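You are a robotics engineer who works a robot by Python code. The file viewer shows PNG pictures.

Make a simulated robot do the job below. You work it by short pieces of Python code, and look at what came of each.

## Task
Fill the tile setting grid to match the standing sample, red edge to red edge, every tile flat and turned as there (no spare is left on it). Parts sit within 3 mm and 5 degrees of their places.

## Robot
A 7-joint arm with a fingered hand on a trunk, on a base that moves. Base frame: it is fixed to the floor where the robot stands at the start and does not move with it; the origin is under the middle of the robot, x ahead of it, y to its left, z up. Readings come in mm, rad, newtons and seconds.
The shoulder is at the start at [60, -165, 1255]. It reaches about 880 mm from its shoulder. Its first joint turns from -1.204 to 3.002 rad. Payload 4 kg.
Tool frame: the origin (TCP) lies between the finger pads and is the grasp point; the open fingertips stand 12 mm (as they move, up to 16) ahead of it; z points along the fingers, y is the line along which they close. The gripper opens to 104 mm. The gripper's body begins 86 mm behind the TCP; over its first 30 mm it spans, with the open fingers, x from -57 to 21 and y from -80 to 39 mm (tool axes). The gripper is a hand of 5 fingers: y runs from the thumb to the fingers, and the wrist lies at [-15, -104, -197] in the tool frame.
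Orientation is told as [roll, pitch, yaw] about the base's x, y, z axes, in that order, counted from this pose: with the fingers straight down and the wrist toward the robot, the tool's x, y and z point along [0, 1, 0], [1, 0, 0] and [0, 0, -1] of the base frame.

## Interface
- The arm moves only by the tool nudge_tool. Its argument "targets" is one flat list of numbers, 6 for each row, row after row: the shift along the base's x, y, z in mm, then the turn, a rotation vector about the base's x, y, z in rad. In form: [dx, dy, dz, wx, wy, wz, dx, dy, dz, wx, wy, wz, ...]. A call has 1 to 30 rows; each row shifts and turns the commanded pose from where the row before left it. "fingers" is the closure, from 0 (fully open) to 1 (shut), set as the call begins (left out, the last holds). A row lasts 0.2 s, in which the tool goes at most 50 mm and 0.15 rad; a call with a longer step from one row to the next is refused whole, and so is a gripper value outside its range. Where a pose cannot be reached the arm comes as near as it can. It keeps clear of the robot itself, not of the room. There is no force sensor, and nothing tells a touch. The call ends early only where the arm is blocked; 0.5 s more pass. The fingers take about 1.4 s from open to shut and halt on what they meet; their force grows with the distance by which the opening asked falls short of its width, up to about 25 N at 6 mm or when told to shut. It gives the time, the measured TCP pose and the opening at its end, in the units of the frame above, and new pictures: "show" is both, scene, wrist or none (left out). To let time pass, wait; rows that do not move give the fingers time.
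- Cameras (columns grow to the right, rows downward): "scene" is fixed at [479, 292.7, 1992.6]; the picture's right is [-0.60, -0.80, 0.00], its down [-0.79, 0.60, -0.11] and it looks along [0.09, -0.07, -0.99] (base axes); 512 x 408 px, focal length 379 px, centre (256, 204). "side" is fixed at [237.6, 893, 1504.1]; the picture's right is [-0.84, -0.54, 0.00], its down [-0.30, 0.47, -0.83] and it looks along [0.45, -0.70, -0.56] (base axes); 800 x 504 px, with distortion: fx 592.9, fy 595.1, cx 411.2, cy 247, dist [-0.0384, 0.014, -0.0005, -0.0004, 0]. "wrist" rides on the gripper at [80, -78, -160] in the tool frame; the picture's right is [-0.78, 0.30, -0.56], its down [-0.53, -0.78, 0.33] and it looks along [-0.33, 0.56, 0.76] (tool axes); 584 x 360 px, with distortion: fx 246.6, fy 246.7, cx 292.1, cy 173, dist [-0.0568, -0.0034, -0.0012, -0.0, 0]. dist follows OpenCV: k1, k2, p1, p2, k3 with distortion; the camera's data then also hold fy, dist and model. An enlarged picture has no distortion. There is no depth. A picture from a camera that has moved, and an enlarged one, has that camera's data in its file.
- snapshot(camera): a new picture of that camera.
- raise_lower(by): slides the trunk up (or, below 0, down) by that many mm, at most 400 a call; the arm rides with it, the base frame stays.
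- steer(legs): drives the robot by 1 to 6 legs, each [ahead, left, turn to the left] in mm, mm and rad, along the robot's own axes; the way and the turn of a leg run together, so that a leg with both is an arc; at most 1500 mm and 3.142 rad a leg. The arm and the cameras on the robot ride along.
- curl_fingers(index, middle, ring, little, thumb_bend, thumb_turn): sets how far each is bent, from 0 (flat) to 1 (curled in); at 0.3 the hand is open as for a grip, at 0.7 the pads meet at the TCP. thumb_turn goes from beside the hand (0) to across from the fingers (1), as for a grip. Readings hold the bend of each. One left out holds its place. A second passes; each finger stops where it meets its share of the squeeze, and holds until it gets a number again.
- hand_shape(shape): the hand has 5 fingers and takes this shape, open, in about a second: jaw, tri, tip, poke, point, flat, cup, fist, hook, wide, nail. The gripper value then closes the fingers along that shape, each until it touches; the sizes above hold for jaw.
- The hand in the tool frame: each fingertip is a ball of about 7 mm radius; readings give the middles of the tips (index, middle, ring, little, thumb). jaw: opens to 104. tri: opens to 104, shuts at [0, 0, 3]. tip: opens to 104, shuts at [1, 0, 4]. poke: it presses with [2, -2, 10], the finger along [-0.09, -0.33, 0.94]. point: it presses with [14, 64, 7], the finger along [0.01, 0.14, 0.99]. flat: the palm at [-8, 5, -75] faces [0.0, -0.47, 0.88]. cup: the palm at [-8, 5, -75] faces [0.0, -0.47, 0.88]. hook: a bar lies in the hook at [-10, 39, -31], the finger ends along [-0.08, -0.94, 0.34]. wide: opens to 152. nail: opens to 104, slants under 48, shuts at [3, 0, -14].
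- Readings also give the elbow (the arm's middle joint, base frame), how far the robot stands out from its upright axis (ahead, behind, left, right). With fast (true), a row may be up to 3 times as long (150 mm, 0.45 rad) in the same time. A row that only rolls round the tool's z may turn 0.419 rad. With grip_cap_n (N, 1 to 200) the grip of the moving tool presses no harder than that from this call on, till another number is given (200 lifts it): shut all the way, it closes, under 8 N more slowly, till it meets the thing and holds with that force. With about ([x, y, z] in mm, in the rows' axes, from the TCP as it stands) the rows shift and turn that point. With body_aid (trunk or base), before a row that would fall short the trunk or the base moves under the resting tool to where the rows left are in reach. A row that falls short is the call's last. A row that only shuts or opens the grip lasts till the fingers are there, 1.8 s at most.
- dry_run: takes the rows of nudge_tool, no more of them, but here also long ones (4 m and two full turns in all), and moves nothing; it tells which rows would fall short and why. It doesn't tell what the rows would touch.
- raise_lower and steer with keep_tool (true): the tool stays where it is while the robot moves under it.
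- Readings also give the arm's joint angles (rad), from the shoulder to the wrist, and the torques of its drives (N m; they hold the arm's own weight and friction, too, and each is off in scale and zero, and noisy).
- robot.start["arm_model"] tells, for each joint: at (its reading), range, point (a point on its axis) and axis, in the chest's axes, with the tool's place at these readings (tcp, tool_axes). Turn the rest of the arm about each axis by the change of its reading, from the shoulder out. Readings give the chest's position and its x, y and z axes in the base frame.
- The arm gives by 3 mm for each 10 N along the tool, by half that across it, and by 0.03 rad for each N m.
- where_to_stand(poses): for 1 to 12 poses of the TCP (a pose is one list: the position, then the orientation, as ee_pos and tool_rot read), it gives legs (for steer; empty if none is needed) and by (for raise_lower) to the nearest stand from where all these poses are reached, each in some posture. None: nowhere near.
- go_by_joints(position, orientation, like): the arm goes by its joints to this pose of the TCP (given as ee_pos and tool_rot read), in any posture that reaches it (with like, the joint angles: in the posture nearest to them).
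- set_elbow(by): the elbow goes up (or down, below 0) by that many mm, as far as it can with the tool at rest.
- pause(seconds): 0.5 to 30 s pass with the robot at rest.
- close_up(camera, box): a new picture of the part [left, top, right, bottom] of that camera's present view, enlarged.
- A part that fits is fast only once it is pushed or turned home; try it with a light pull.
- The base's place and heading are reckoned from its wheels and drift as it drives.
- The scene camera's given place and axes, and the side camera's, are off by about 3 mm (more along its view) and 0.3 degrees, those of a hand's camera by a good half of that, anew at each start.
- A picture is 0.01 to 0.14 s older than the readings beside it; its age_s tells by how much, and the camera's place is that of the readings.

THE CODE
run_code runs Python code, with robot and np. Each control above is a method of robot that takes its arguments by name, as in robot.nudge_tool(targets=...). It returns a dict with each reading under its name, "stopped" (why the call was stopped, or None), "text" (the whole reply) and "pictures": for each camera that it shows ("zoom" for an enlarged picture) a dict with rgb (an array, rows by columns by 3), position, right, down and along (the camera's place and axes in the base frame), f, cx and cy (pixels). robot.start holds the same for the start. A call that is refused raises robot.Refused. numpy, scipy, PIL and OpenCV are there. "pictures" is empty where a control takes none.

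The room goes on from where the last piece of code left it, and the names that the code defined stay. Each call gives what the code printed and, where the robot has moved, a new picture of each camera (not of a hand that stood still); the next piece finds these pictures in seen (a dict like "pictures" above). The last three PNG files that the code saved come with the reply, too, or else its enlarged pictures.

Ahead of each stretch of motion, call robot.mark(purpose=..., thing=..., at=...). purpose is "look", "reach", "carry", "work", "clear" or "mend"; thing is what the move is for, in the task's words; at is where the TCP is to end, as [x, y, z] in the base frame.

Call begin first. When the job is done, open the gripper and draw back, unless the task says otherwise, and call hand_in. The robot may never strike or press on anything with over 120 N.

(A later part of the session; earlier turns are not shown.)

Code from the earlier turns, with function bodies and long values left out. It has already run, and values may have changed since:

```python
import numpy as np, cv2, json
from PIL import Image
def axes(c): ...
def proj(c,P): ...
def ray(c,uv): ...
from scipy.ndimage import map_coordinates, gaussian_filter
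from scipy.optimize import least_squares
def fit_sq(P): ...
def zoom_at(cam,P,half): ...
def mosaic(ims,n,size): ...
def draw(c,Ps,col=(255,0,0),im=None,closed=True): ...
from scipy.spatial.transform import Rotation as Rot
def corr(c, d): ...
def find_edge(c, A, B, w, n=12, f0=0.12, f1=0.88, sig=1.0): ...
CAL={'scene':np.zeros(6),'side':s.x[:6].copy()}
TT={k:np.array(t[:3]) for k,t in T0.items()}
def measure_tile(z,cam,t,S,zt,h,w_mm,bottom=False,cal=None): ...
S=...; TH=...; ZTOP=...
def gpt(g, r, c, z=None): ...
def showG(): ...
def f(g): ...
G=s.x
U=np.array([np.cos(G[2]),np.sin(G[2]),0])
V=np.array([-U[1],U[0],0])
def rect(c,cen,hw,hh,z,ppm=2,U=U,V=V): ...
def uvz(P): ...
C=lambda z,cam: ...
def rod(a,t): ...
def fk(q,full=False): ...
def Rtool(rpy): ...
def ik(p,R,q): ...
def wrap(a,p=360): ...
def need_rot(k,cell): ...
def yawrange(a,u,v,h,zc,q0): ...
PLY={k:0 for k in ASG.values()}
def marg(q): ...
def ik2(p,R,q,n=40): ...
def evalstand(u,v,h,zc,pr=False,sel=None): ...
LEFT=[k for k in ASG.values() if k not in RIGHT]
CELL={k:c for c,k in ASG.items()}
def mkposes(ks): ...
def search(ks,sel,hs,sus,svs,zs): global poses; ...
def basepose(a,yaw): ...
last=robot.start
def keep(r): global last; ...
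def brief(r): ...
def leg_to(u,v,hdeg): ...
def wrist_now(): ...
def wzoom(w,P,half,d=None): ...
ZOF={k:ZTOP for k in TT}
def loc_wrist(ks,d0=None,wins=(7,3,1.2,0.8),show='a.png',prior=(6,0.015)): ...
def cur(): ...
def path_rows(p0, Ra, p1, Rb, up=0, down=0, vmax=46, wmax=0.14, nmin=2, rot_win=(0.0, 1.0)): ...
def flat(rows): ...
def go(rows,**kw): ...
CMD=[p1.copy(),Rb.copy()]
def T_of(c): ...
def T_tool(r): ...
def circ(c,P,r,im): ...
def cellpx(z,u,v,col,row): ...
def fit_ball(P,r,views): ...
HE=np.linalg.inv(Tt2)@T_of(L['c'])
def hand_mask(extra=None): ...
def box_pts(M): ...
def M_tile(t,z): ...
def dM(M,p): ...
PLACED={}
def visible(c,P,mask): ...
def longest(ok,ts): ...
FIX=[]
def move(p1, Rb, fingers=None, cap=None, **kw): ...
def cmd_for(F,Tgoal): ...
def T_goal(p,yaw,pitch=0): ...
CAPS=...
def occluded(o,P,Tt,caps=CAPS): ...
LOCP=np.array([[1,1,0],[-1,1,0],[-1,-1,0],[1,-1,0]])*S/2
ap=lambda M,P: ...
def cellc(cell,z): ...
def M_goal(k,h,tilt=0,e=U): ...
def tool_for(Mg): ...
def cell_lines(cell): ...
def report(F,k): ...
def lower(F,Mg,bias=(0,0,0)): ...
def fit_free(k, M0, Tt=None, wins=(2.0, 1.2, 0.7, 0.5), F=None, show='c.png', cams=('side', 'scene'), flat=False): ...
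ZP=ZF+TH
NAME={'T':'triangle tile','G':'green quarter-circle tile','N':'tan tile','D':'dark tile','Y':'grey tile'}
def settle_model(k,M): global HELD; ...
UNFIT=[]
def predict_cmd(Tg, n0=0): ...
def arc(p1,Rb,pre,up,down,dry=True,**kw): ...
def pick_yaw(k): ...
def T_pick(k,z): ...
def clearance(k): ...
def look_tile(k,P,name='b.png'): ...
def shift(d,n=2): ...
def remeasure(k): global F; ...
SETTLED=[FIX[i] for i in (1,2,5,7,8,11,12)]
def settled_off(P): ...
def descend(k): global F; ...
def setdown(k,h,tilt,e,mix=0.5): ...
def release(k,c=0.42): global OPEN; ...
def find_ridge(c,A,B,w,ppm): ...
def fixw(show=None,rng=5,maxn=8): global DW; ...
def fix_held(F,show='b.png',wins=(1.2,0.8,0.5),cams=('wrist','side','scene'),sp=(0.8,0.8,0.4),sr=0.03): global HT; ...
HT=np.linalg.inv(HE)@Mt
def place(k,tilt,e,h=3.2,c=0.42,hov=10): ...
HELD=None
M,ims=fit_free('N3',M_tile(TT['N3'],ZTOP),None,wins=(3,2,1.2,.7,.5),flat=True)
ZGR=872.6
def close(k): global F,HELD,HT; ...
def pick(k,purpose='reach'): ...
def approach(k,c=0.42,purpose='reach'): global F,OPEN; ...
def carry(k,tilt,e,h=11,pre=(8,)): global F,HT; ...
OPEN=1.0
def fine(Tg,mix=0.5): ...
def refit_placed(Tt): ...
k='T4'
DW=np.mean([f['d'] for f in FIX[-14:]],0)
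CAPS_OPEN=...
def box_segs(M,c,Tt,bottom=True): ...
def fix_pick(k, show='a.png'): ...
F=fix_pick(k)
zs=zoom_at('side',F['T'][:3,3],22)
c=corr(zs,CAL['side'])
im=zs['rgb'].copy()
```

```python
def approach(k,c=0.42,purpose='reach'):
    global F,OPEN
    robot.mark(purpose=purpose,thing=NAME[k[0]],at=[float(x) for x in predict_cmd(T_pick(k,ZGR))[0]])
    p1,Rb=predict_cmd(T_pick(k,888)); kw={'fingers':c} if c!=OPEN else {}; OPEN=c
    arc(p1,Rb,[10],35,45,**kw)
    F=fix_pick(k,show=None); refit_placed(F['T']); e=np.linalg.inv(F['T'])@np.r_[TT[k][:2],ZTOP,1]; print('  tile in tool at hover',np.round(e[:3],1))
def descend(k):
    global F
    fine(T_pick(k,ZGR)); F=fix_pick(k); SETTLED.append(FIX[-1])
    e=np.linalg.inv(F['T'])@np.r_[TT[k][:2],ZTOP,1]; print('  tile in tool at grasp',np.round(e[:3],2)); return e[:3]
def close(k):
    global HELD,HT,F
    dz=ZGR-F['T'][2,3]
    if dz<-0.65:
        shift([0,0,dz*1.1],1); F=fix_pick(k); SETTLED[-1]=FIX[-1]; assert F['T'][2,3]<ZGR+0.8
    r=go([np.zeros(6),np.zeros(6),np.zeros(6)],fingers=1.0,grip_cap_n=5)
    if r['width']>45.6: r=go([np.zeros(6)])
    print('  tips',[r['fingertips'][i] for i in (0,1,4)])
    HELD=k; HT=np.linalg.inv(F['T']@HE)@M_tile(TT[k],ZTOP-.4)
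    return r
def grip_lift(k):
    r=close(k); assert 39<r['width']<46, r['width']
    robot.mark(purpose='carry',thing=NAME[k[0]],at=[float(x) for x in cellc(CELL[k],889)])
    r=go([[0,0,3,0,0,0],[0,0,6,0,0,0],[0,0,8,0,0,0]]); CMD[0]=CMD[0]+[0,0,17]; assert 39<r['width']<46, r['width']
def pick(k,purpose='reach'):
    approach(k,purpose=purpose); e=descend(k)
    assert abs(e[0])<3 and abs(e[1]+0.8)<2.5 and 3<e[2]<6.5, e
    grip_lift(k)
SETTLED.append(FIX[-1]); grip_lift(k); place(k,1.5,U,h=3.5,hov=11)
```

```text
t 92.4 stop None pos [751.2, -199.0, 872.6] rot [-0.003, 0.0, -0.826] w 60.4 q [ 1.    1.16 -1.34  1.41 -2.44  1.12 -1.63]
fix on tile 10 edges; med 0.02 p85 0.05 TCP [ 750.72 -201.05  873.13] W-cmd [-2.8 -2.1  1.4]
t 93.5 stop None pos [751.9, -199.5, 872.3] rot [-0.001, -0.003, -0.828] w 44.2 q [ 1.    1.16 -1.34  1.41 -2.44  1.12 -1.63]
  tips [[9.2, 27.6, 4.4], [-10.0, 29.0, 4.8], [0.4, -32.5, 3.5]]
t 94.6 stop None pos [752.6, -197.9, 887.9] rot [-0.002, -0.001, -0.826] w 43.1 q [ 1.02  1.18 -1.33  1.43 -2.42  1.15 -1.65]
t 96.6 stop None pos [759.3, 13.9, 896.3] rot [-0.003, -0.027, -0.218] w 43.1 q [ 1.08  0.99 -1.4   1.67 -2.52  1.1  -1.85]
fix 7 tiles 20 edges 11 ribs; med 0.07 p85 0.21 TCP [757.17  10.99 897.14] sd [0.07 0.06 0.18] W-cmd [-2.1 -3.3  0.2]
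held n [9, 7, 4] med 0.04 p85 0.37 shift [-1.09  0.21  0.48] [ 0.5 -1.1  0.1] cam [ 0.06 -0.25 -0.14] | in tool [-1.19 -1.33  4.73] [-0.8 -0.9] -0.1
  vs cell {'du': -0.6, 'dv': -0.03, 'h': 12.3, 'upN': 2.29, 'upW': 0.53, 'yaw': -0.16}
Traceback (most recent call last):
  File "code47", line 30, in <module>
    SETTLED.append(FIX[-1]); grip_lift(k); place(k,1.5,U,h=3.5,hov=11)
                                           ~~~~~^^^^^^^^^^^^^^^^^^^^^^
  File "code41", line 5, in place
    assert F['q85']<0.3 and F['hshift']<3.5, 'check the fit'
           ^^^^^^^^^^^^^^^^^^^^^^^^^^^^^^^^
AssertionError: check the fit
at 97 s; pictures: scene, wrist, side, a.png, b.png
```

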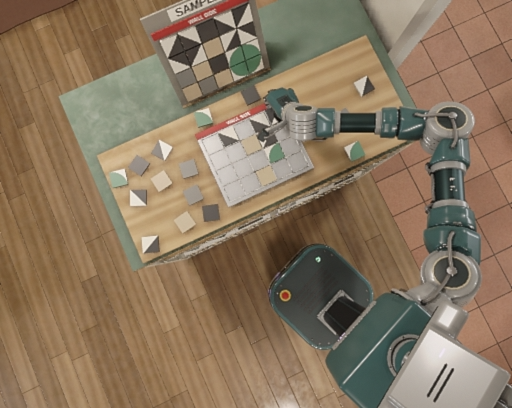

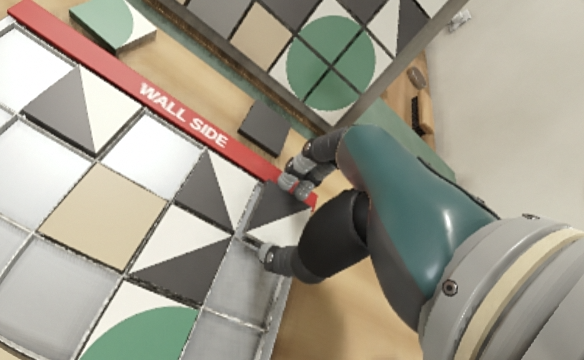

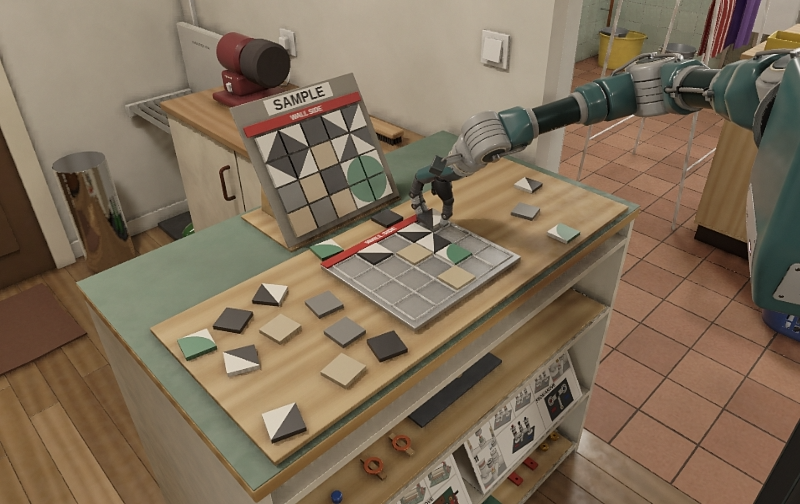

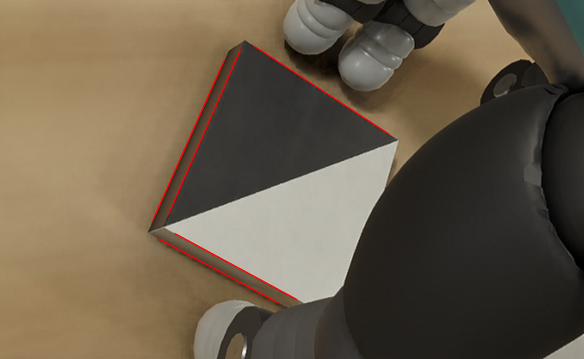

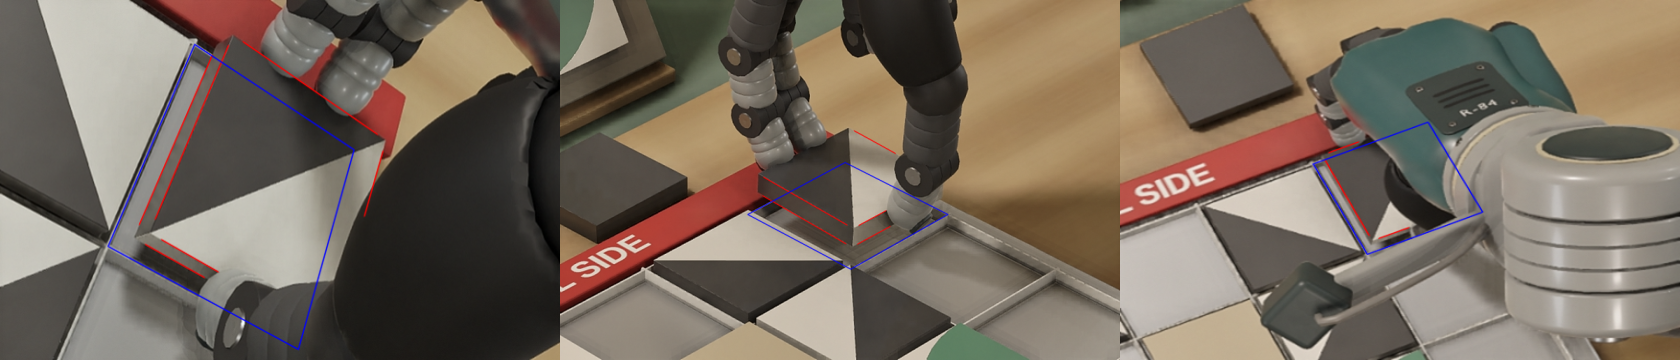

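```python
def finish(k,tilt,e,h=3.2,c=0.42):
    o=setdown(k,h,tilt,e,mix=0.55)
    for _ in range(2):
        assert F['q85']<0.5 and F['hshift']<1.5, 'check the fit'
        lim=np.radians(abs(o['yaw']))*24; dh=h+24*np.sin(np.radians(tilt))-o['h']
        if max(abs(o['du']),abs(o['dv']))+lim<1.3 and dh>-1.8: break
        shift(-0.85*(o['du']*U+o['dv']*V)+[0,0,dh*.7 if dh<-1 else 0],1); o=remeasure(k); SETTLED[-1]=FIX[-1]
    else:
        assert max(abs(o['du']),abs(o['dv']))+np.radians(abs(o['yaw']))*24<1.4
    assert release(k,c)
def place(k,tilt,e,h=3.2,c=0.42,hov=10):
    o=carry(k,tilt,e,h=hov)
    assert F['q85']<0.45 and F['hshift']<3.5, 'check the fit'
    finish(k,tilt,e,h,c)
finish(k,1.5,U,h=3.5)
```

```text
down by [ 0.5  -0.29 -8.58]
t 97.6 stop None pos [758.7, 15.0, 888.2] rot [-0.008, -0.02, -0.217] w 43.1 q [ 1.07  0.98 -1.4   1.65 -2.53  1.09 -1.84]
fix 7 tiles 19 edges 9 ribs; med 0.05 p85 0.16 TCP [758.65  11.24 888.51] sd [0.07 0.06 0.15] W-cmd [-1.1 -2.8  0.2]
held n [9, 8, 2] med 0.04 p85 0.35 shift [ 0.   -0.02  0.02] [-0.1  0.1 -0. ] cam [ 0.01 -0.17 -0.05] | in tool [-1.21 -1.32  4.71] [-0.7 -0.9] -0.1
  vs cell {'du': 0.81, 'dv': 0.41, 'h': 3.58, 'upN': 2.1, 'upW': 0.03, 'yaw': -0.15}
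t 99.1 stop None pos [758.6, 14.8, 888.4] rot [-0.008, -0.023, -0.219] w 61.2 q [ 1.07  0.98 -1.4   1.65 -2.53  1.1  -1.84]
T4 free n {'side': 6, 'scene': 2, 'wrist': 6} med 0.07 p85 0.14
  vs cell {'du': 0.16, 'dv': -0.04, 'h': -0.11, 'upN': 0.09, 'upW': -0.28, 'yaw': 0.42}
  SEATED
at 99 s; pictures: scene, wrist, side, b.png, c.png
```

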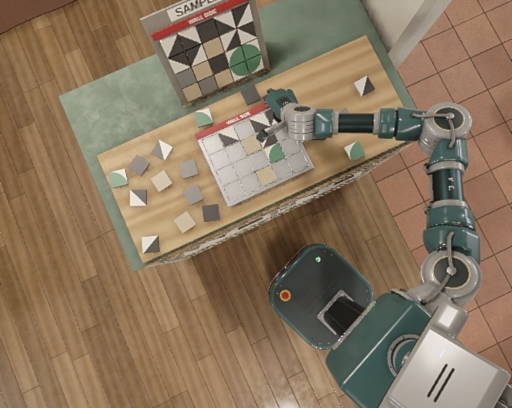

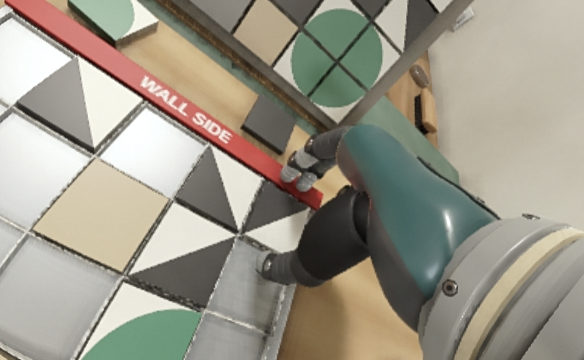

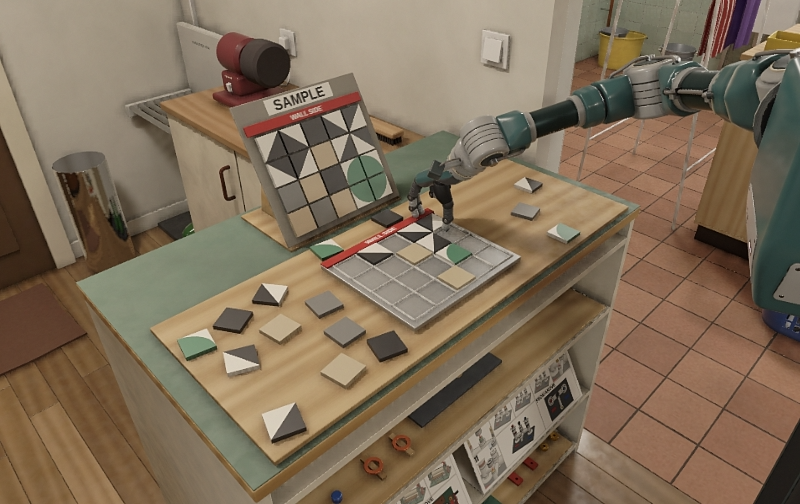

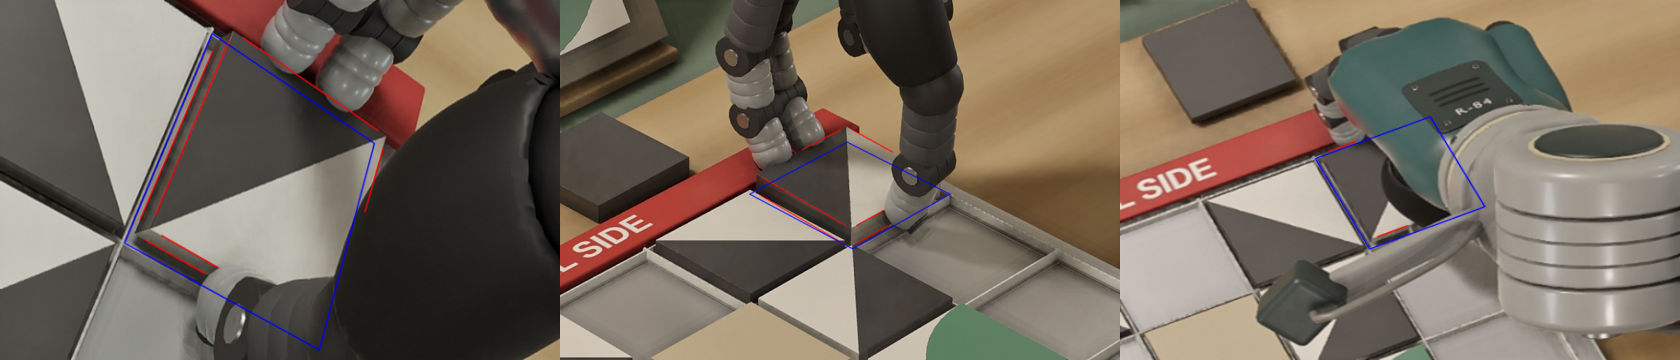

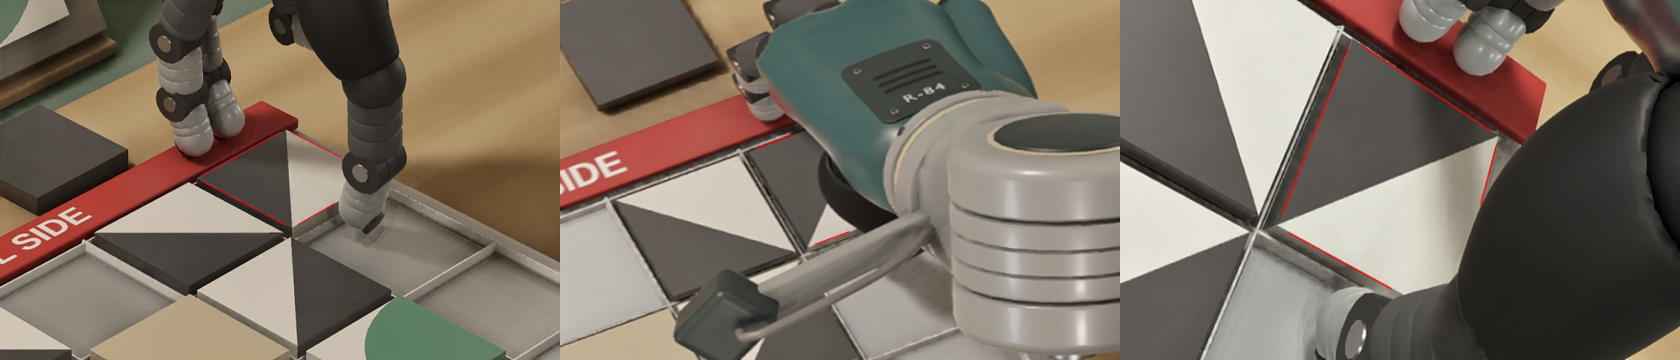

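```python
def show_tips(name='b.png'):
    ims=[]
    for cam,h in (('side',24),('scene',22)):
        zs=zoom_at(cam,F['T'][:3,3],h); c=corr(zs,CAL[cam]); im=zs['rgb'].copy()
        for Q,rr in zip(([8.8,37.4,4],[-8,37.6,4],[0,-38,3.3]),(6.7,6.9,7.3)): circ(c,ap(F['T'],Q),rr,im)
        ims.append(im)
    Image.fromarray(mosaic(ims,2,(700,480))).save(name)
k='T5'; approach(k); e=descend(k); show_tips()
```

```text
t 102.5 stop None pos [669.5, -268.1, 888.0] rot [0.0, -0.004, -1.703] w 61.2 q [ 0.96  1.2  -1.25  1.39 -2.31  1.61 -1.03]
fix on tile 10 edges; med 0.03 p85 0.05 TCP [ 668.42 -271.18  889.05] W-cmd [-1.4 -3.4  1.8]
T4 free n {'side': 8, 'scene': 6} med 0.02 p85 0.08
  check T4 top 0.09 tilt 0.17
T4 free n {'side': 8, 'scene': 6} med 0.05 p85 0.1
  seated T4 -0.11 0.07 0.34
  tile in tool at hover [-0.9 -1.6 20.8]
  down by [ -0.58   0.45 -16.39]
t 103.6 stop None pos [668.8, -267.2, 871.1] rot [0.0, -0.005, -1.701] w 60.8 q [ 0.94  1.18 -1.26  1.36 -2.32  1.58 -1.01]
fix on tile 11 edges; med 0.03 p85 0.09 TCP [ 668.32 -270.14  872.73] W-cmd [-1.  -2.8  1.9]
  tile in tool at grasp [-0.75 -0.53  4.44]
at 104 s; pictures: scene, wrist, side, a.png, b.png
```

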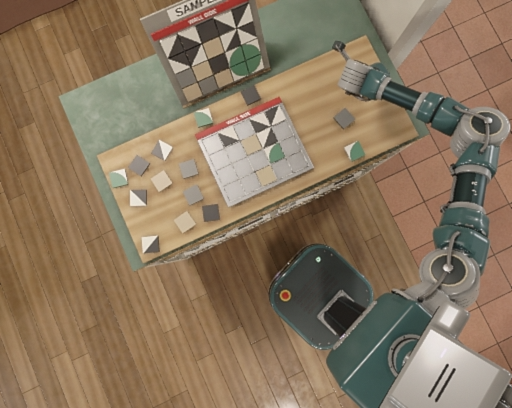

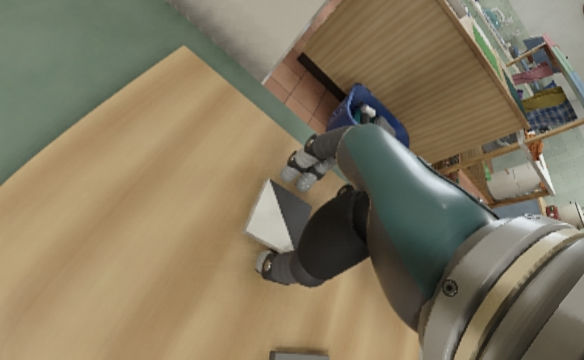

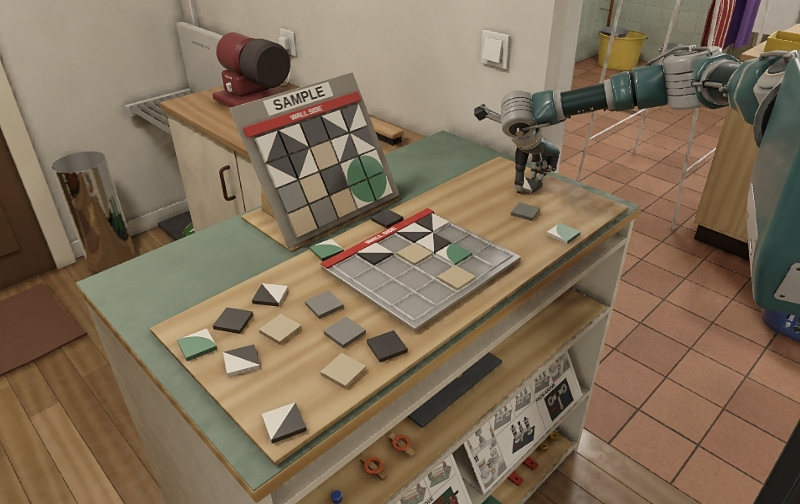

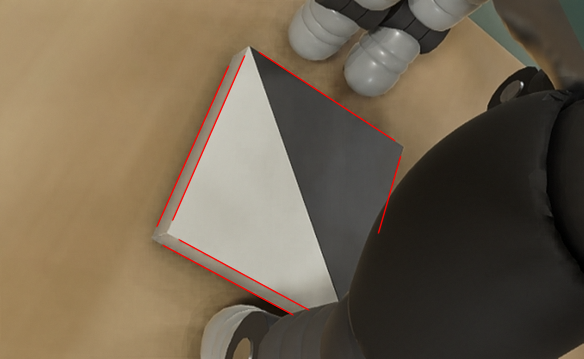

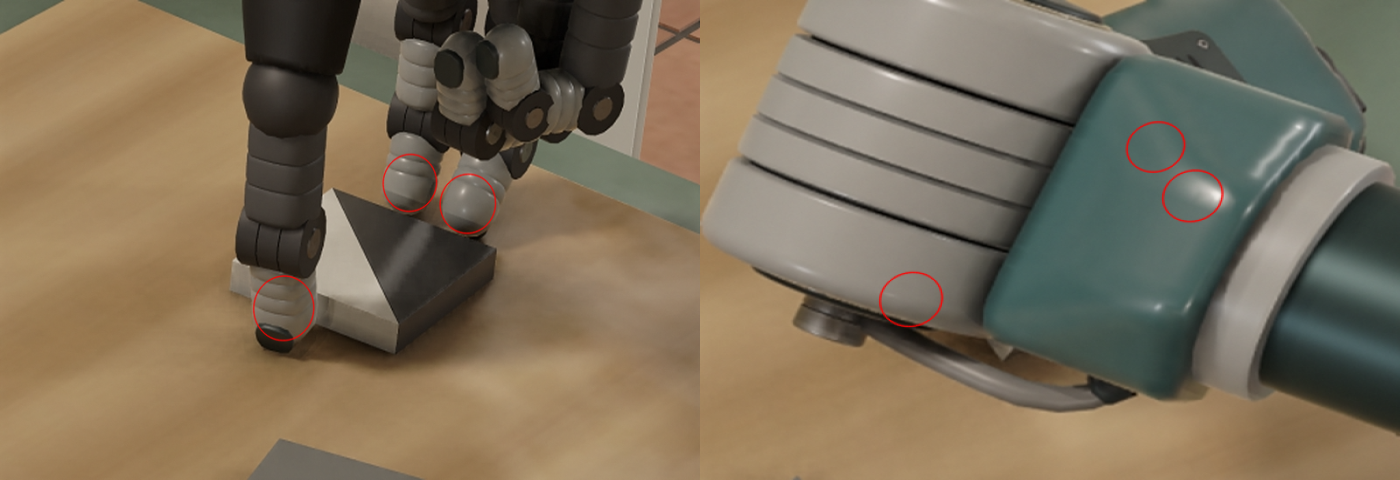

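```python
grip_lift(k); place(k,5,U)
```

```text
t 104.7 stop None pos [668.4, -266.9, 871.3] rot [0.001, -0.004, -1.701] w 43.3 q [ 0.94  1.19 -1.26  1.37 -2.31  1.58 -1.01]
  tips [[8.4, 26.8, 5.1], [-7.8, 26.8, 4.0], [-0.3, -34.1, 2.8]]
t 105.8 stop None pos [667.7, -267.1, 888.5] rot [0.0, -0.004, -1.701] w 42.4 q [ 0.96  1.21 -1.25  1.4  -2.31  1.61 -1.02]
t 109.0 stop None pos [706.4, 26.4, 897.4] rot [0.0, -0.091, -0.215] w 41.9 q [ 1.02  1.07 -1.41  1.9  -2.69  1.18 -1.67]
fix 8 tiles 24 edges 12 ribs; med 0.05 p85 0.3 TCP [705.92  22.88 899.33] sd [0.06 0.05 0.09] W-cmd [-1.9 -2.   2.6]
held n [9, 9, 1] med 0.04 p85 0.07 shift [-2.48  0.3  -0.25] [-0.9 -0.4  0.7] cam [-0.03 -0.08  0.1 ] | in tool [-0.97 -3.03  4.87] [ 0.8 -0.4] -0.8
  vs cell {'du': -2.06, 'dv': 0.75, 'h': 13.88, 'upN': 5.45, 'upW': -0.86, 'yaw': 0.87}
  down by [ 1.64 -0.97 -7.78]
t 110.1 stop None pos [708.0, 24.5, 889.8] rot [0.01, -0.093, -0.226] w 42.2 q [ 1.    1.07 -1.41  1.89 -2.71  1.16 -1.65]
fix 8 tiles 22 edges 12 ribs; med 0.05 p85 0.24 TCP [707.32  21.36 890.1 ] sd [0.07 0.06 0.09] W-cmd [-2.2 -2.6  1.2]
held n [9, 9, 1] med 0.04 p85 0.12 shift [-0.03  0.12  0.3 ] [ 0.  -0.1  0. ] cam [ 0.22 -0.02 -0.11] | in tool [-0.86 -3.07  4.57] [ 0.7 -0.6] -0.8
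  vs cell {'du': -0.59, 'dv': -0.27, 'h': 5.12, 'upN': 5.74, 'upW': -0.2, 'yaw': 0.13}
t 111.6 stop None pos [709.0, 25.1, 888.6] rot [0.009, -0.092, -0.225] w 60.6 q [ 1.    1.07 -1.41  1.88 -2.7   1.16 -1.65]
T5 free n {'side': 7, 'scene': 2, 'wrist': 7} med 0.06 p85 0.3
  vs cell {'du': -1.39, 'dv': 2.58, 'h': 1.99, 'upN': 0.9, 'upW': 0.21, 'yaw': 0.45}
  NOT SEATED
Traceback (most recent call last):
  File "code50", line 2, in <module>
    grip_lift(k); place(k,5,U)
                  ~~~~~^^^^^^^
  File "code48", line 15, in place
    finish(k,tilt,e,h,c)
    ~~~~~~^^^^^^^^^^^^^^
  File "code48", line 11, in finish
    assert release(k,c)
           ~~~~~~~^^^^^
AssertionError
at 112 s; pictures: scene, wrist, side, b.png, c.png
```

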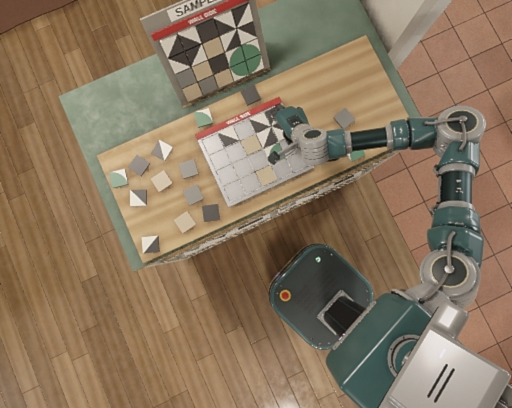

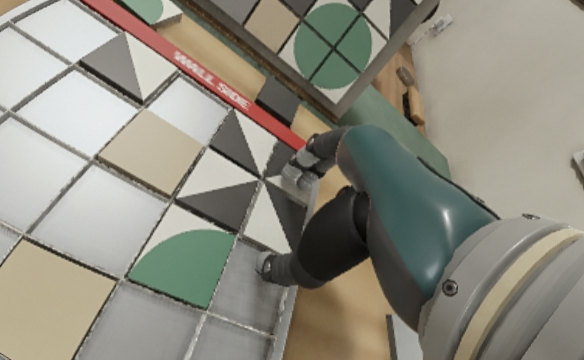

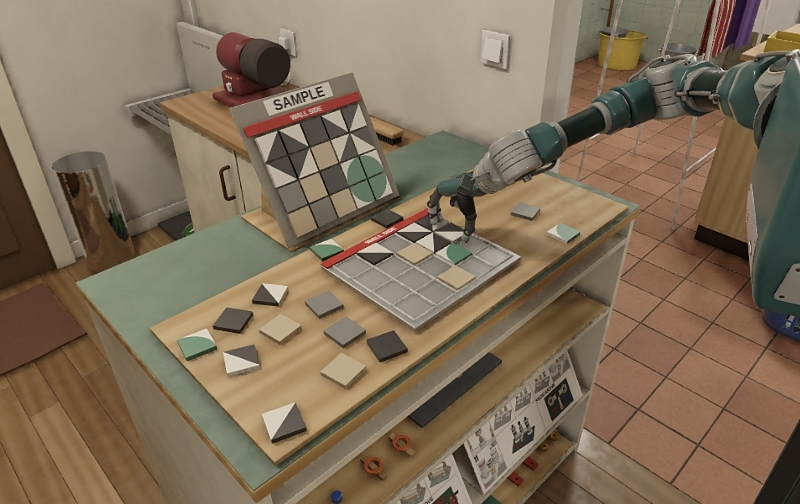

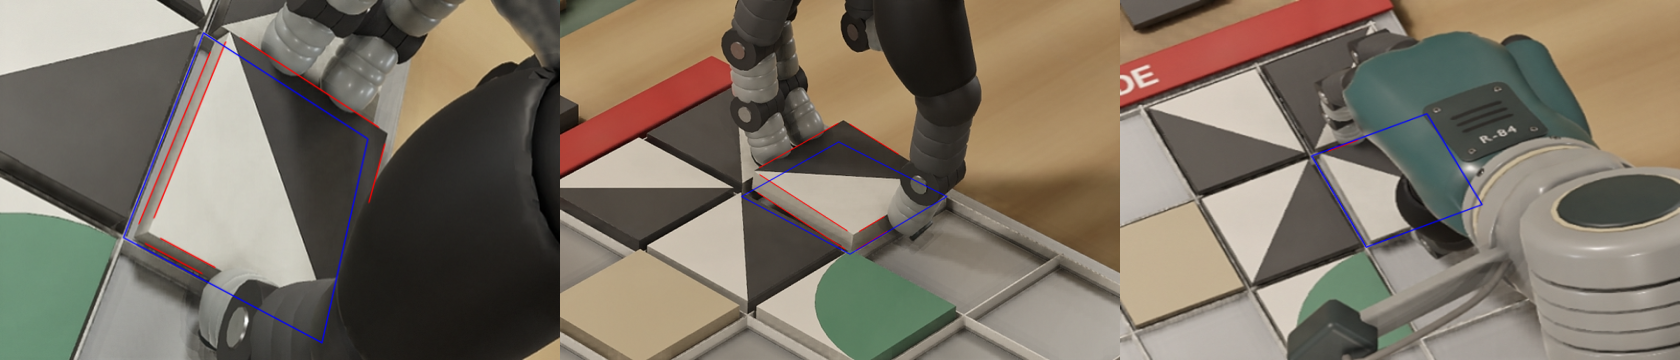

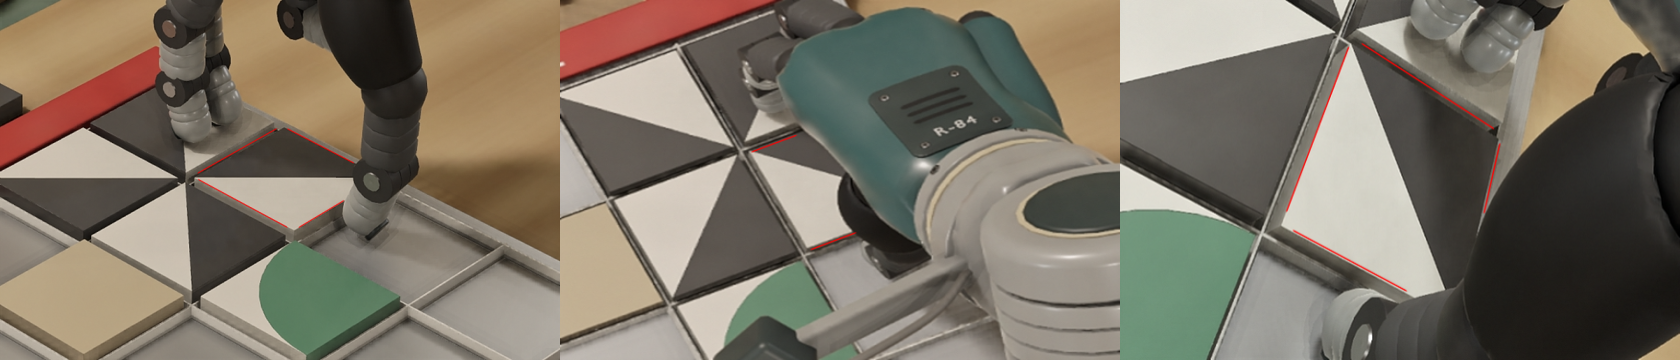

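```python
HELD=None; keepT=TT.pop(k); PLACED[CELL[k]]=k
F=fixw(); TT[k]=keepT
M,_=fit_free(k,M_goal(k,0),F['T'],F=F,wins=(1.2,.8,.5)); o=report({'M':M},k)
zs=zoom_at('side',cellc(CELL[k],ZP),24); Image.fromarray(draw(corr(zs,CAL['side']),[box_pts(M_goal(k,0))[0]])).save('b.png')
```

```text
fix 8 tiles 22 edges 11 ribs; med 0.05 p85 0.27 TCP [707.37  21.27 889.45] sd [0.08 0.08 0.15] W-cmd [-2.1 -2.7  0.5]
T5 free n {'side': 7, 'scene': 2, 'wrist': 6} med 0.02 p85 0.05
  vs cell {'du': -0.24, 'dv': 0.08, 'h': -0.03, 'upN': -0.06, 'upW': 0.01, 'yaw': -0.28}
at 112 s; pictures: c.png, b.png
```

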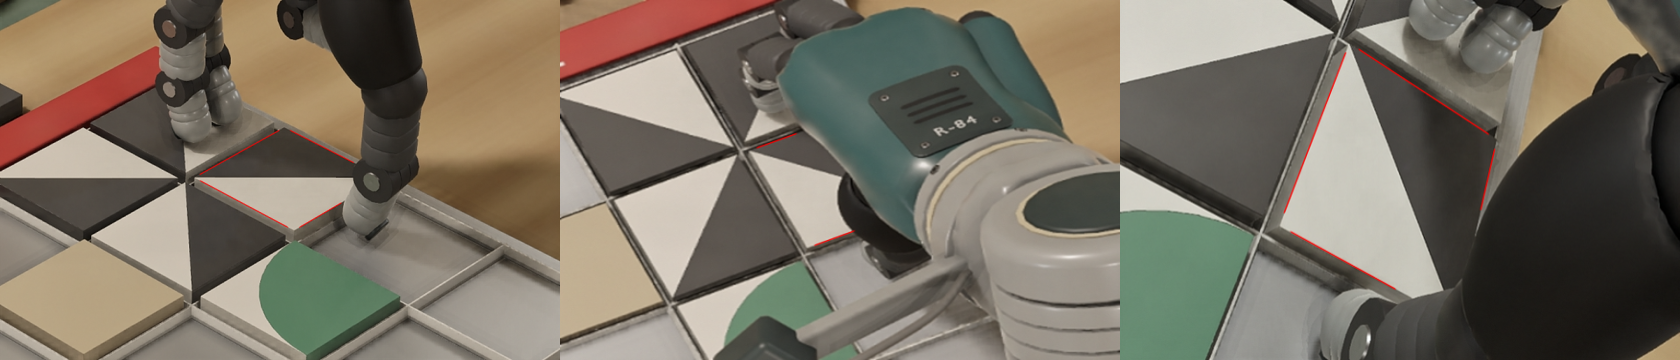

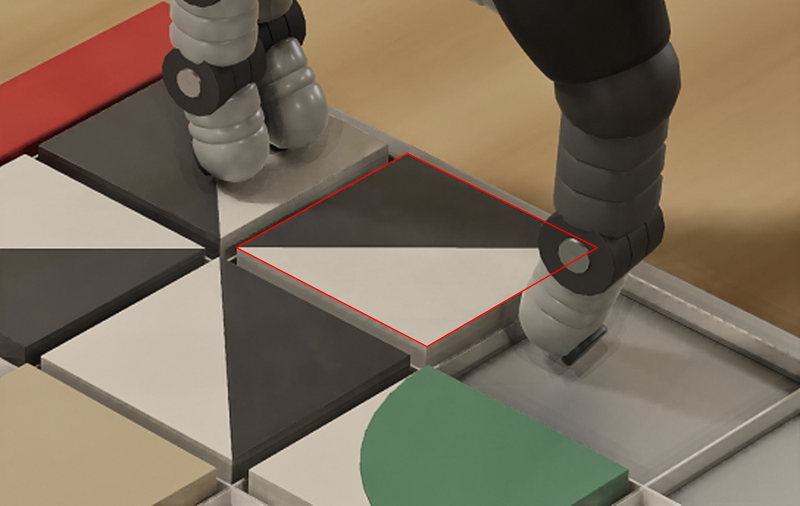

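```python
settle_model(k,M)
def release(k,c=0.42):
    global OPEN,F,HELD
    robot.mark(purpose='clear',thing=NAME[k[0]],at=[float(x) for x in CMD[0]+[0,0,20]])
    r=go([np.zeros(6)],fingers=c); OPEN=c
    PLACED[CELL[k]]=k; F=fixw()
    M,_=fit_free(k,M_goal(k,0),F['T'],F=F,wins=(1.4,.9,.5)); o=report({'M':M},k)
    ok=abs(o['h'])<1.0 and abs(o['upN'])<1.2 and abs(o['upW'])<1.2 and abs(o['du'])<1.3 and abs(o['dv'])<1.3
    if ok: settle_model(k,M)
    print('  SEATED' if ok else '  NOT SEATED'); return ok
k='G4'; pick(k); place(k,5,U)
```

```text
t 115.2 stop None pos [526.7, -116.4, 887.2] rot [0.007, -0.003, -1.783] w 60.0 q [ 0.76  1.25 -1.2   2.06 -2.23  1.93 -0.39]
fix on tile 10 edges; med 0.04 p85 0.07 TCP [ 526.51 -118.68  889.1 ] W-cmd [-0.5 -3.3  2. ]
T5 free n {'side': 8, 'scene': 6} med 0.03 p85 0.18
  check T5 top -0.76 tilt 0.2
T5 free n {'side': 8, 'scene': 6} med 0.04 p85 0.43
  seated T5 -0.15 0.08 -0.08
  tile in tool at hover [-1.7 -1.  20.8]
  down by [ -0.91   0.15 -16.36]
t 116.1 stop None pos [524.1, -113.0, 872.5] rot [-0.001, -0.005, -1.781] w 60.0 q [ 0.77  1.23 -1.26  2.03 -2.24  1.9  -0.38]
fix on tile 11 edges; med 0.02 p85 0.07 TCP [ 525.43 -117.76  872.28] W-cmd [-0.6 -2.6  1.6]
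  tile in tool at grasp [-0.38 -0.36  3.99]
t 117.2 stop None pos [524.0, -113.3, 872.7] rot [-0.001, -0.005, -1.781] w 45.0 q [ 0.77  1.24 -1.26  2.03 -2.24  1.9  -0.38]
  tips [[7.4, 28.4, 4.3], [-9.6, 28.4, 4.1], [0.0, -31.8, 2.6]]
t 118.5 stop None pos [526.2, -114.8, 889.1] rot [-0.001, -0.005, -1.781] w 42.3 q [ 0.79  1.25 -1.24  2.06 -2.22  1.93 -0.39]
t 122.1 stop None pos [616.0, 98.0, 897.5] rot [-0.002, -0.096, -0.216] w 42.7 q [ 0.98  0.98 -1.5   2.18 -2.83  1.48 -1.44]
fix 7 tiles 22 edges 8 ribs; med 0.05 p85 0.24 TCP [614.1   94.41 897.86] sd [0.17 0.13 0.28] W-cmd [-2.7 -3.1  1.7]
held n [9, 10, 0] med 0.03 p85 0.11 shift [-0.77  0.37 -0.49] [ 0.3 -1.1 -0.2] cam [-0.08  0.08  0.21] | in tool [-0.18 -1.24  4.8 ] [-0.7 -0.9] 0.4
  vs cell {'du': -1.02, 'dv': 0.09, 'h': 12.51, 'upN': 6.42, 'upW': 0.53, 'yaw': -0.34}
  down by [ 0.52 -0.45 -6.95]
t 123.1 stop None pos [613.5, 98.4, 890.5] rot [-0.005, -0.086, -0.208] w 42.7 q [ 0.97  0.98 -1.5   2.16 -2.83  1.47 -1.45]
fix 8 tiles 23 edges 9 ribs; med 0.06 p85 0.21 TCP [615.23  94.27 891.37] sd [0.15 0.12 0.25] W-cmd [-2.  -2.8  2.2]
held n [9, 11, 0] med 0.04 p85 0.16 shift [ 0.14 -0.13 -0.21] [-0.1 -0.1  0.1] cam [ 0.07  0.05 -0.  ] | in tool [-0.27 -1.1   5.02] [-0.6 -1. ] 0.3
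  vs cell {'du': -0.03, 'dv': 0.06, 'h': 6.0, 'upN': 5.81, 'upW': 0.34, 'yaw': 0.22}
t 124.6 stop None pos [617.0, 97.8, 890.4] rot [-0.005, -0.086, -0.208] w 60.6 q [ 0.97  0.98 -1.5   2.16 -2.83  1.46 -1.45]
fix 7 tiles 22 edges 9 ribs; med 0.05 p85 0.27 TCP [615.58  94.11 890.87] sd [0.13 0.11 0.23] W-cmd [-1.7 -2.9  1.7]
G4 free n {'side': 7, 'scene': 1, 'wrist': 7} med 0.02 p85 0.06
  vs cell {'du': -0.1, 'dv': 0.49, 'h': 0.02, 'upN': -0.08, 'upW': -0.06, 'yaw': 0.1}
  SEATED
at 125 s; pictures: scene, wrist, side, a.png, b.png, c.png
```

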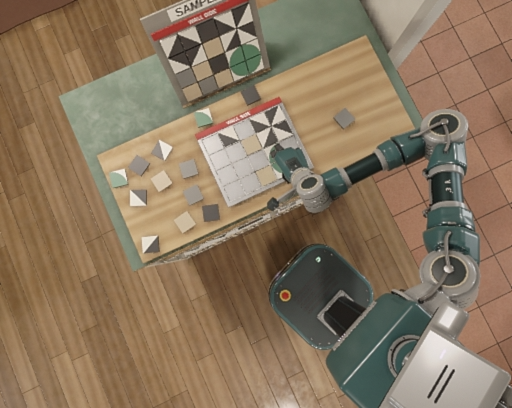

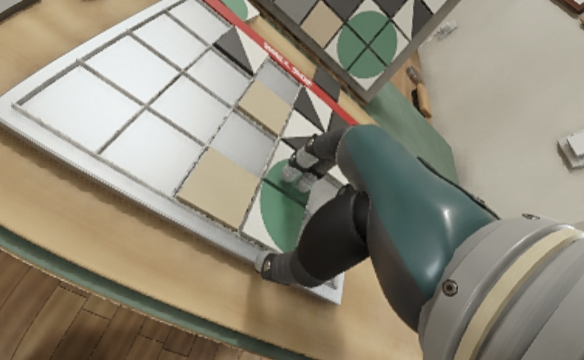

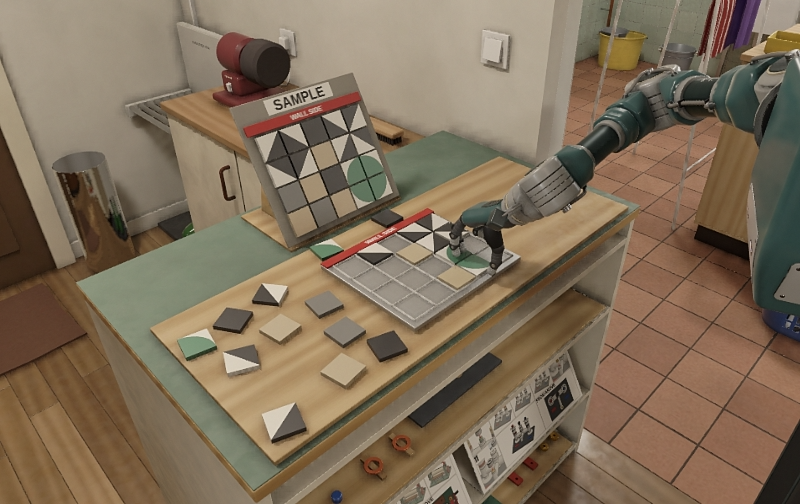

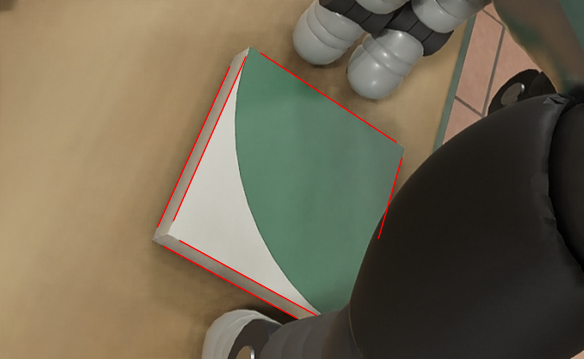

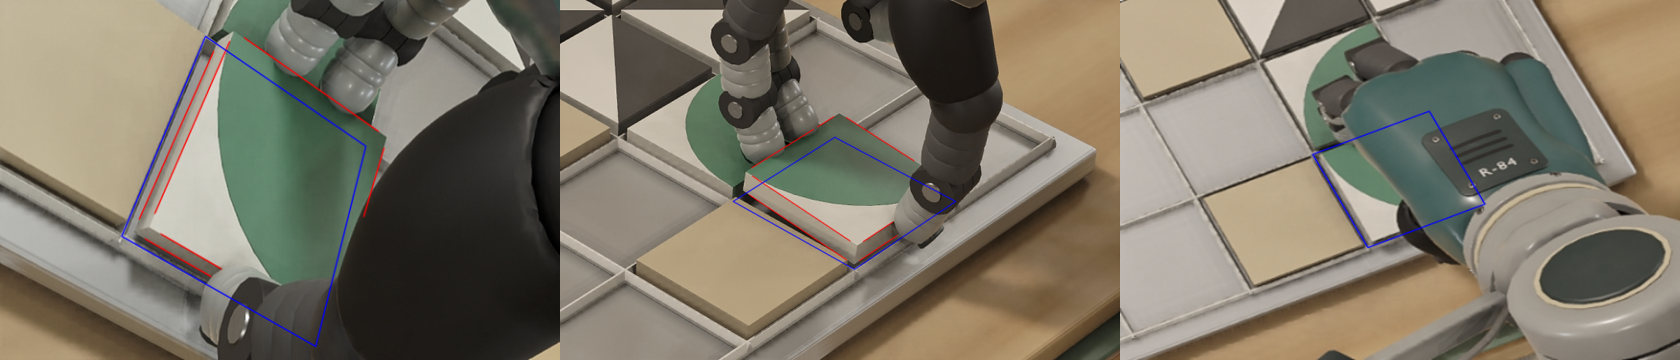

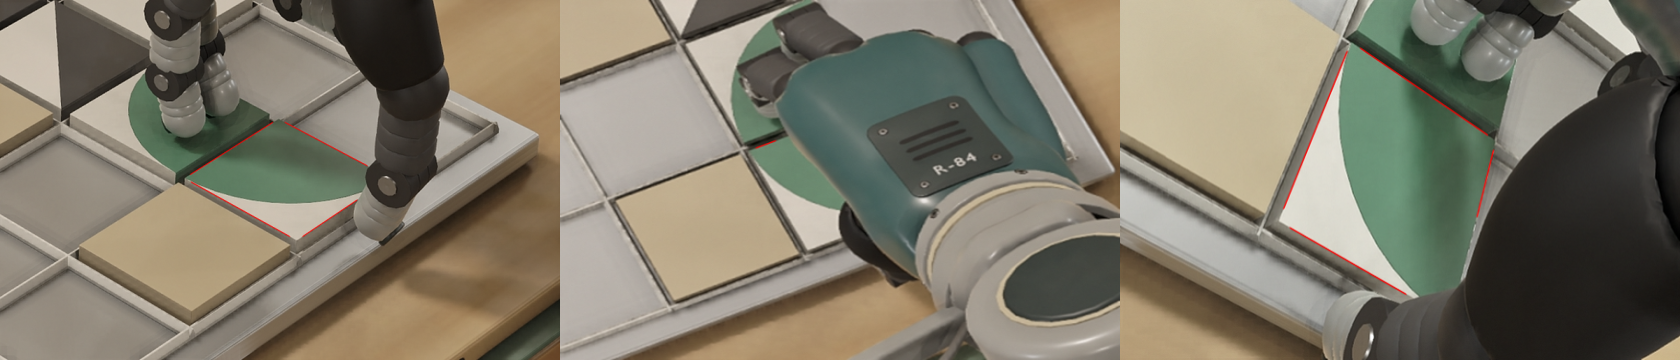

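```python
PLY['D2']=-90; ROT_EXTRA={'D2':-90}
_need_rot=need_rot
def need_rot(k,cell): return _need_rot(k,cell)+ROT_EXTRA.get(k,0)
search(LEFT,{'G1','T1','G2','T3','D2','N2','Y2','(3, 0)','(3, 1)','(0, 2)','(3, 4)','(2, 4)','(2, 2)'},(12,22),(-420,-450,-480),(50,80,110),(1170,1210,1256))
print(last['robot x, y, heading'],uvz(np.r_[last['robot x, y, heading'][:2],0]))
```

```text
(-564, 238, 22, 1210, -450, 110, [('(2, 2)', 0.08), ('N2', 0.14), ('G2', 0.16)])
(-534, 238, 22, 1210, -420, 110, [('(2, 2)', 0.07), ('N2', 0.1), ('T3', 0.11)])
(-540, 255, 12, 1210, -450, 110, [('(2, 2)', 0.04), ('N2', 0.14), ('D2', 0.16)])
(-564, 208, 22, 1210, -450, 80, [('(2, 2)', 0.03), ('G2', 0.09), ('N2', 0.17)])
(-534, 178, 22, 1256, -420, 50, [('(3, 0)', 0.03), ('(3, 1)', 0.03), ('(2, 2)', 0.05)])
(-510, 255, 12, 1210, -420, 110, [('(2, 2)', 0.02), ('N2', 0.09), ('D2', 0.12)])
(-534, 208, 22, 1210, -420, 80, [('(2, 2)', 0.02), ('G2', 0.12), ('T3', 0.13)])
(-534, 208, 22, 1256, -420, 80, [('N2', 0.01), ('(3, 1)', 0.01), ('(3, 0)', 0.03)])
[112.6, 204.4, 0.167] [-592.7  -50.7    0. ]
at 125 s; pictures: none, as the robot has not moved
```

```python
TILT={'T3':(1.5,'N'),'T2':(5,'N'),'Y1':(5,'N'),'N2':(5,'N'),'T1':(5,'N'),'N1':(5,'N'),'Y2':(5,'N'),'D1':(3.5,'S'),'D2':(5,'E'),'G2':(5,'W'),'G1':(5,'W')}
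DIRS={'N':np.array([1.,0,0]),'S':np.array([-1.,0,0]),'W':np.array([0,1.,0]),'E':np.array([0,-1.,0])}
P2=[]
for k_ in LEFT:
    cell=CELL[k_]; P2.append((k_,uvz(np.r_[TT[k_][:2],875]),Rtool([0,0,pick_yaw(k_)-G[2]])))
    t,e=TILT[k_]; P2.append((str(cell),uvz(cellc(cell,895)),Rot.from_rotvec(np.cross(DIRS[e],[0,0,1.])*np.radians(t)).as_matrix()@Rtool([0,0,np.radians(PLY[k_])])))
def ev(u,v,h,zc,sel=None,pr=False):
    Rz=Rot.from_euler('z',h,degrees=True).as_matrix(); w=[]
    for nm,a,R in P2:
        if sel and nm not in sel: w.append(9); continue
        q,e,ps=ik2(Rz.T@(a-np.array([u,v,zc])),Rz.T@R,np.array([1,1,-1.4,1.9,-2.5,1.3,-1.6]),30); w.append(marg(q).min()-e/50)
        if pr: print(nm,np.round(q,2),round(e,1),round(w[-1],2))
    return np.array(w)
res=[]; sel={'G1','T1','G2','T3','D2','N2','(3, 0)','(3, 1)','(0, 2)','(3, 4)','(2, 4)','(2, 2)'}
for h in (10,22):
  for su in (-440,-470):
    for sv in (110,150,190):
      for zc in (1210,1256):
        c,s_=np.cos(np.radians(h)),np.sin(np.radians(h)); u=su-(58*c+161*s_); v=sv-(58*s_-161*c)
        w=ev(u,v,h,zc,sel); o=np.argsort(w)[:4]; res.append((w.min(),round(u),round(v),h,zc,su,sv,[(P2[i][0],round(float(w[i]),2)) for i in o]))
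res.sort(reverse=True)
for r_ in res[:10]: print(r_[1:])
w=ev(*res[0][1:5],pr=True)
```

```text
(-525, 338, 10, 1210, -440, 190, [('(3, 0)', 0.13), ('T1', 0.13), ('D2', 0.14), ('N2', 0.15)])
(-525, 298, 10, 1210, -440, 150, [('(3, 0)', 0.1), ('(2, 2)', 0.13), ('(3, 1)', 0.14), ('N2', 0.16)])
(-525, 258, 10, 1210, -440, 110, [('(3, 0)', 0.09), ('(2, 2)', 0.1), ('(3, 1)', 0.11), ('N2', 0.21)])
(-554, 318, 22, 1210, -440, 190, [('(3, 0)', 0.08), ('T1', 0.12), ('N2', 0.15), ('D2', 0.16)])
(-554, 278, 22, 1210, -440, 150, [('(3, 0)', 0.07), ('(3, 1)', 0.1), ('(2, 2)', 0.12), ('N2', 0.17)])
(-554, 238, 22, 1210, -440, 110, [('(3, 1)', 0.07), ('(3, 0)', 0.08), ('(2, 2)', 0.08), ('N2', 0.21)])
(-555, 338, 10, 1210, -470, 190, [('T1', -0.03), ('G2', -0.01), ('D2', 0.2), ('(3, 0)', 0.2)])
(-584, 318, 22, 1210, -470, 190, [('T1', -0.03), ('G2', -0.01), ('(3, 0)', 0.16), ('(2, 2)', 0.2)])
(-525, 338, 10, 1256, -440, 190, [('(3, 0)', -0.05), ('(3, 1)', -0.03), ('N2', 0.02), ('D2', 0.02)])
(-525, 298, 10, 1256, -440, 150, [('(3, 0)', -0.05), ('(3, 1)', -0.05), ('N2', 0.04), ('D2', 0.07)])
T3 [ 1.55  0.36 -2.04  2.18 -2.3   1.68 -0.71] 0.0 0.33
(0, 0) [ 1.17  1.27 -1.46  1.82 -2.32  0.89 -2.14] 0.0 0.54
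T2 [ 1.53  0.48 -1.95  1.8  -2.3   1.47 -1.06] 0.0 0.53
(1, 0) [ 1.02  1.4  -1.38  2.03 -2.51  0.88 -1.97] 0.0 0.35
Y1 [ 1.24  1.08 -1.6   1.96 -2.5   1.17 -1.7 ] 0.0 0.36
(2, 0) [ 0.96  1.51 -1.4   2.2  -2.61  0.89 -1.85] 0.0 0.25
N2 [ 1.06  1.08 -1.58  2.38 -2.72  1.32 -1.68] 0.0 0.15
(3, 0) [ 0.96  1.62 -1.49  2.35 -2.74  0.9  -1.73] 0.0 0.13
T1 [ 1.47  0.89 -1.85  1.49 -1.77  0.58 -2.87] 0.0 0.13
(1, 1) [ 1.    1.5  -1.38  1.97 -2.43  0.74 -2.08] 0.0 0.43
N1 [ 1.28  0.91 -1.64  1.92 -2.47  1.09 -1.86] 0.0 0.39
(2, 1) [ 0.99  1.62 -1.45  2.13 -2.54  0.73 -1.95] 0.0 0.32
Y2 [ 1.09  1.17 -1.52  2.22 -2.61  1.21 -1.72] 0.0 0.25
(3, 1) [ 1.1   1.74 -1.64  2.28 -2.67  0.72 -1.85] 0.0 0.19
D1 [ 1.46  0.75 -1.83  1.55 -2.06  0.68 -2.45] 0.0 0.55
(0, 2) [ 1.22  1.38 -1.5   1.61 -1.97  0.78 -2.56] 0.0 0.45
D2 [ 1.08  1.21 -1.63  2.43 -2.72  1.52 -1.31] 0.0 0.14
(2, 2) [ 1.34  1.22 -1.68  1.87 -2.22  1.84 -0.71] 0.0 0.17
G2 [ 1.42  0.53 -1.77  0.8  -2.    1.66 -0.94] 0.0 0.35
(2, 4) [ 1.09  1.45 -1.38  1.71 -2.16  1.56 -1.06] 0.0 0.44
G1 [ 1.5   0.41 -1.88  1.5  -2.3   1.24 -1.43] 0.0 0.56
(3, 4) [ 0.88  1.59 -1.24  1.89 -2.16  1.53 -0.98] 0.0 0.48
at 125 s; pictures: none, as the robot has not moved
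```

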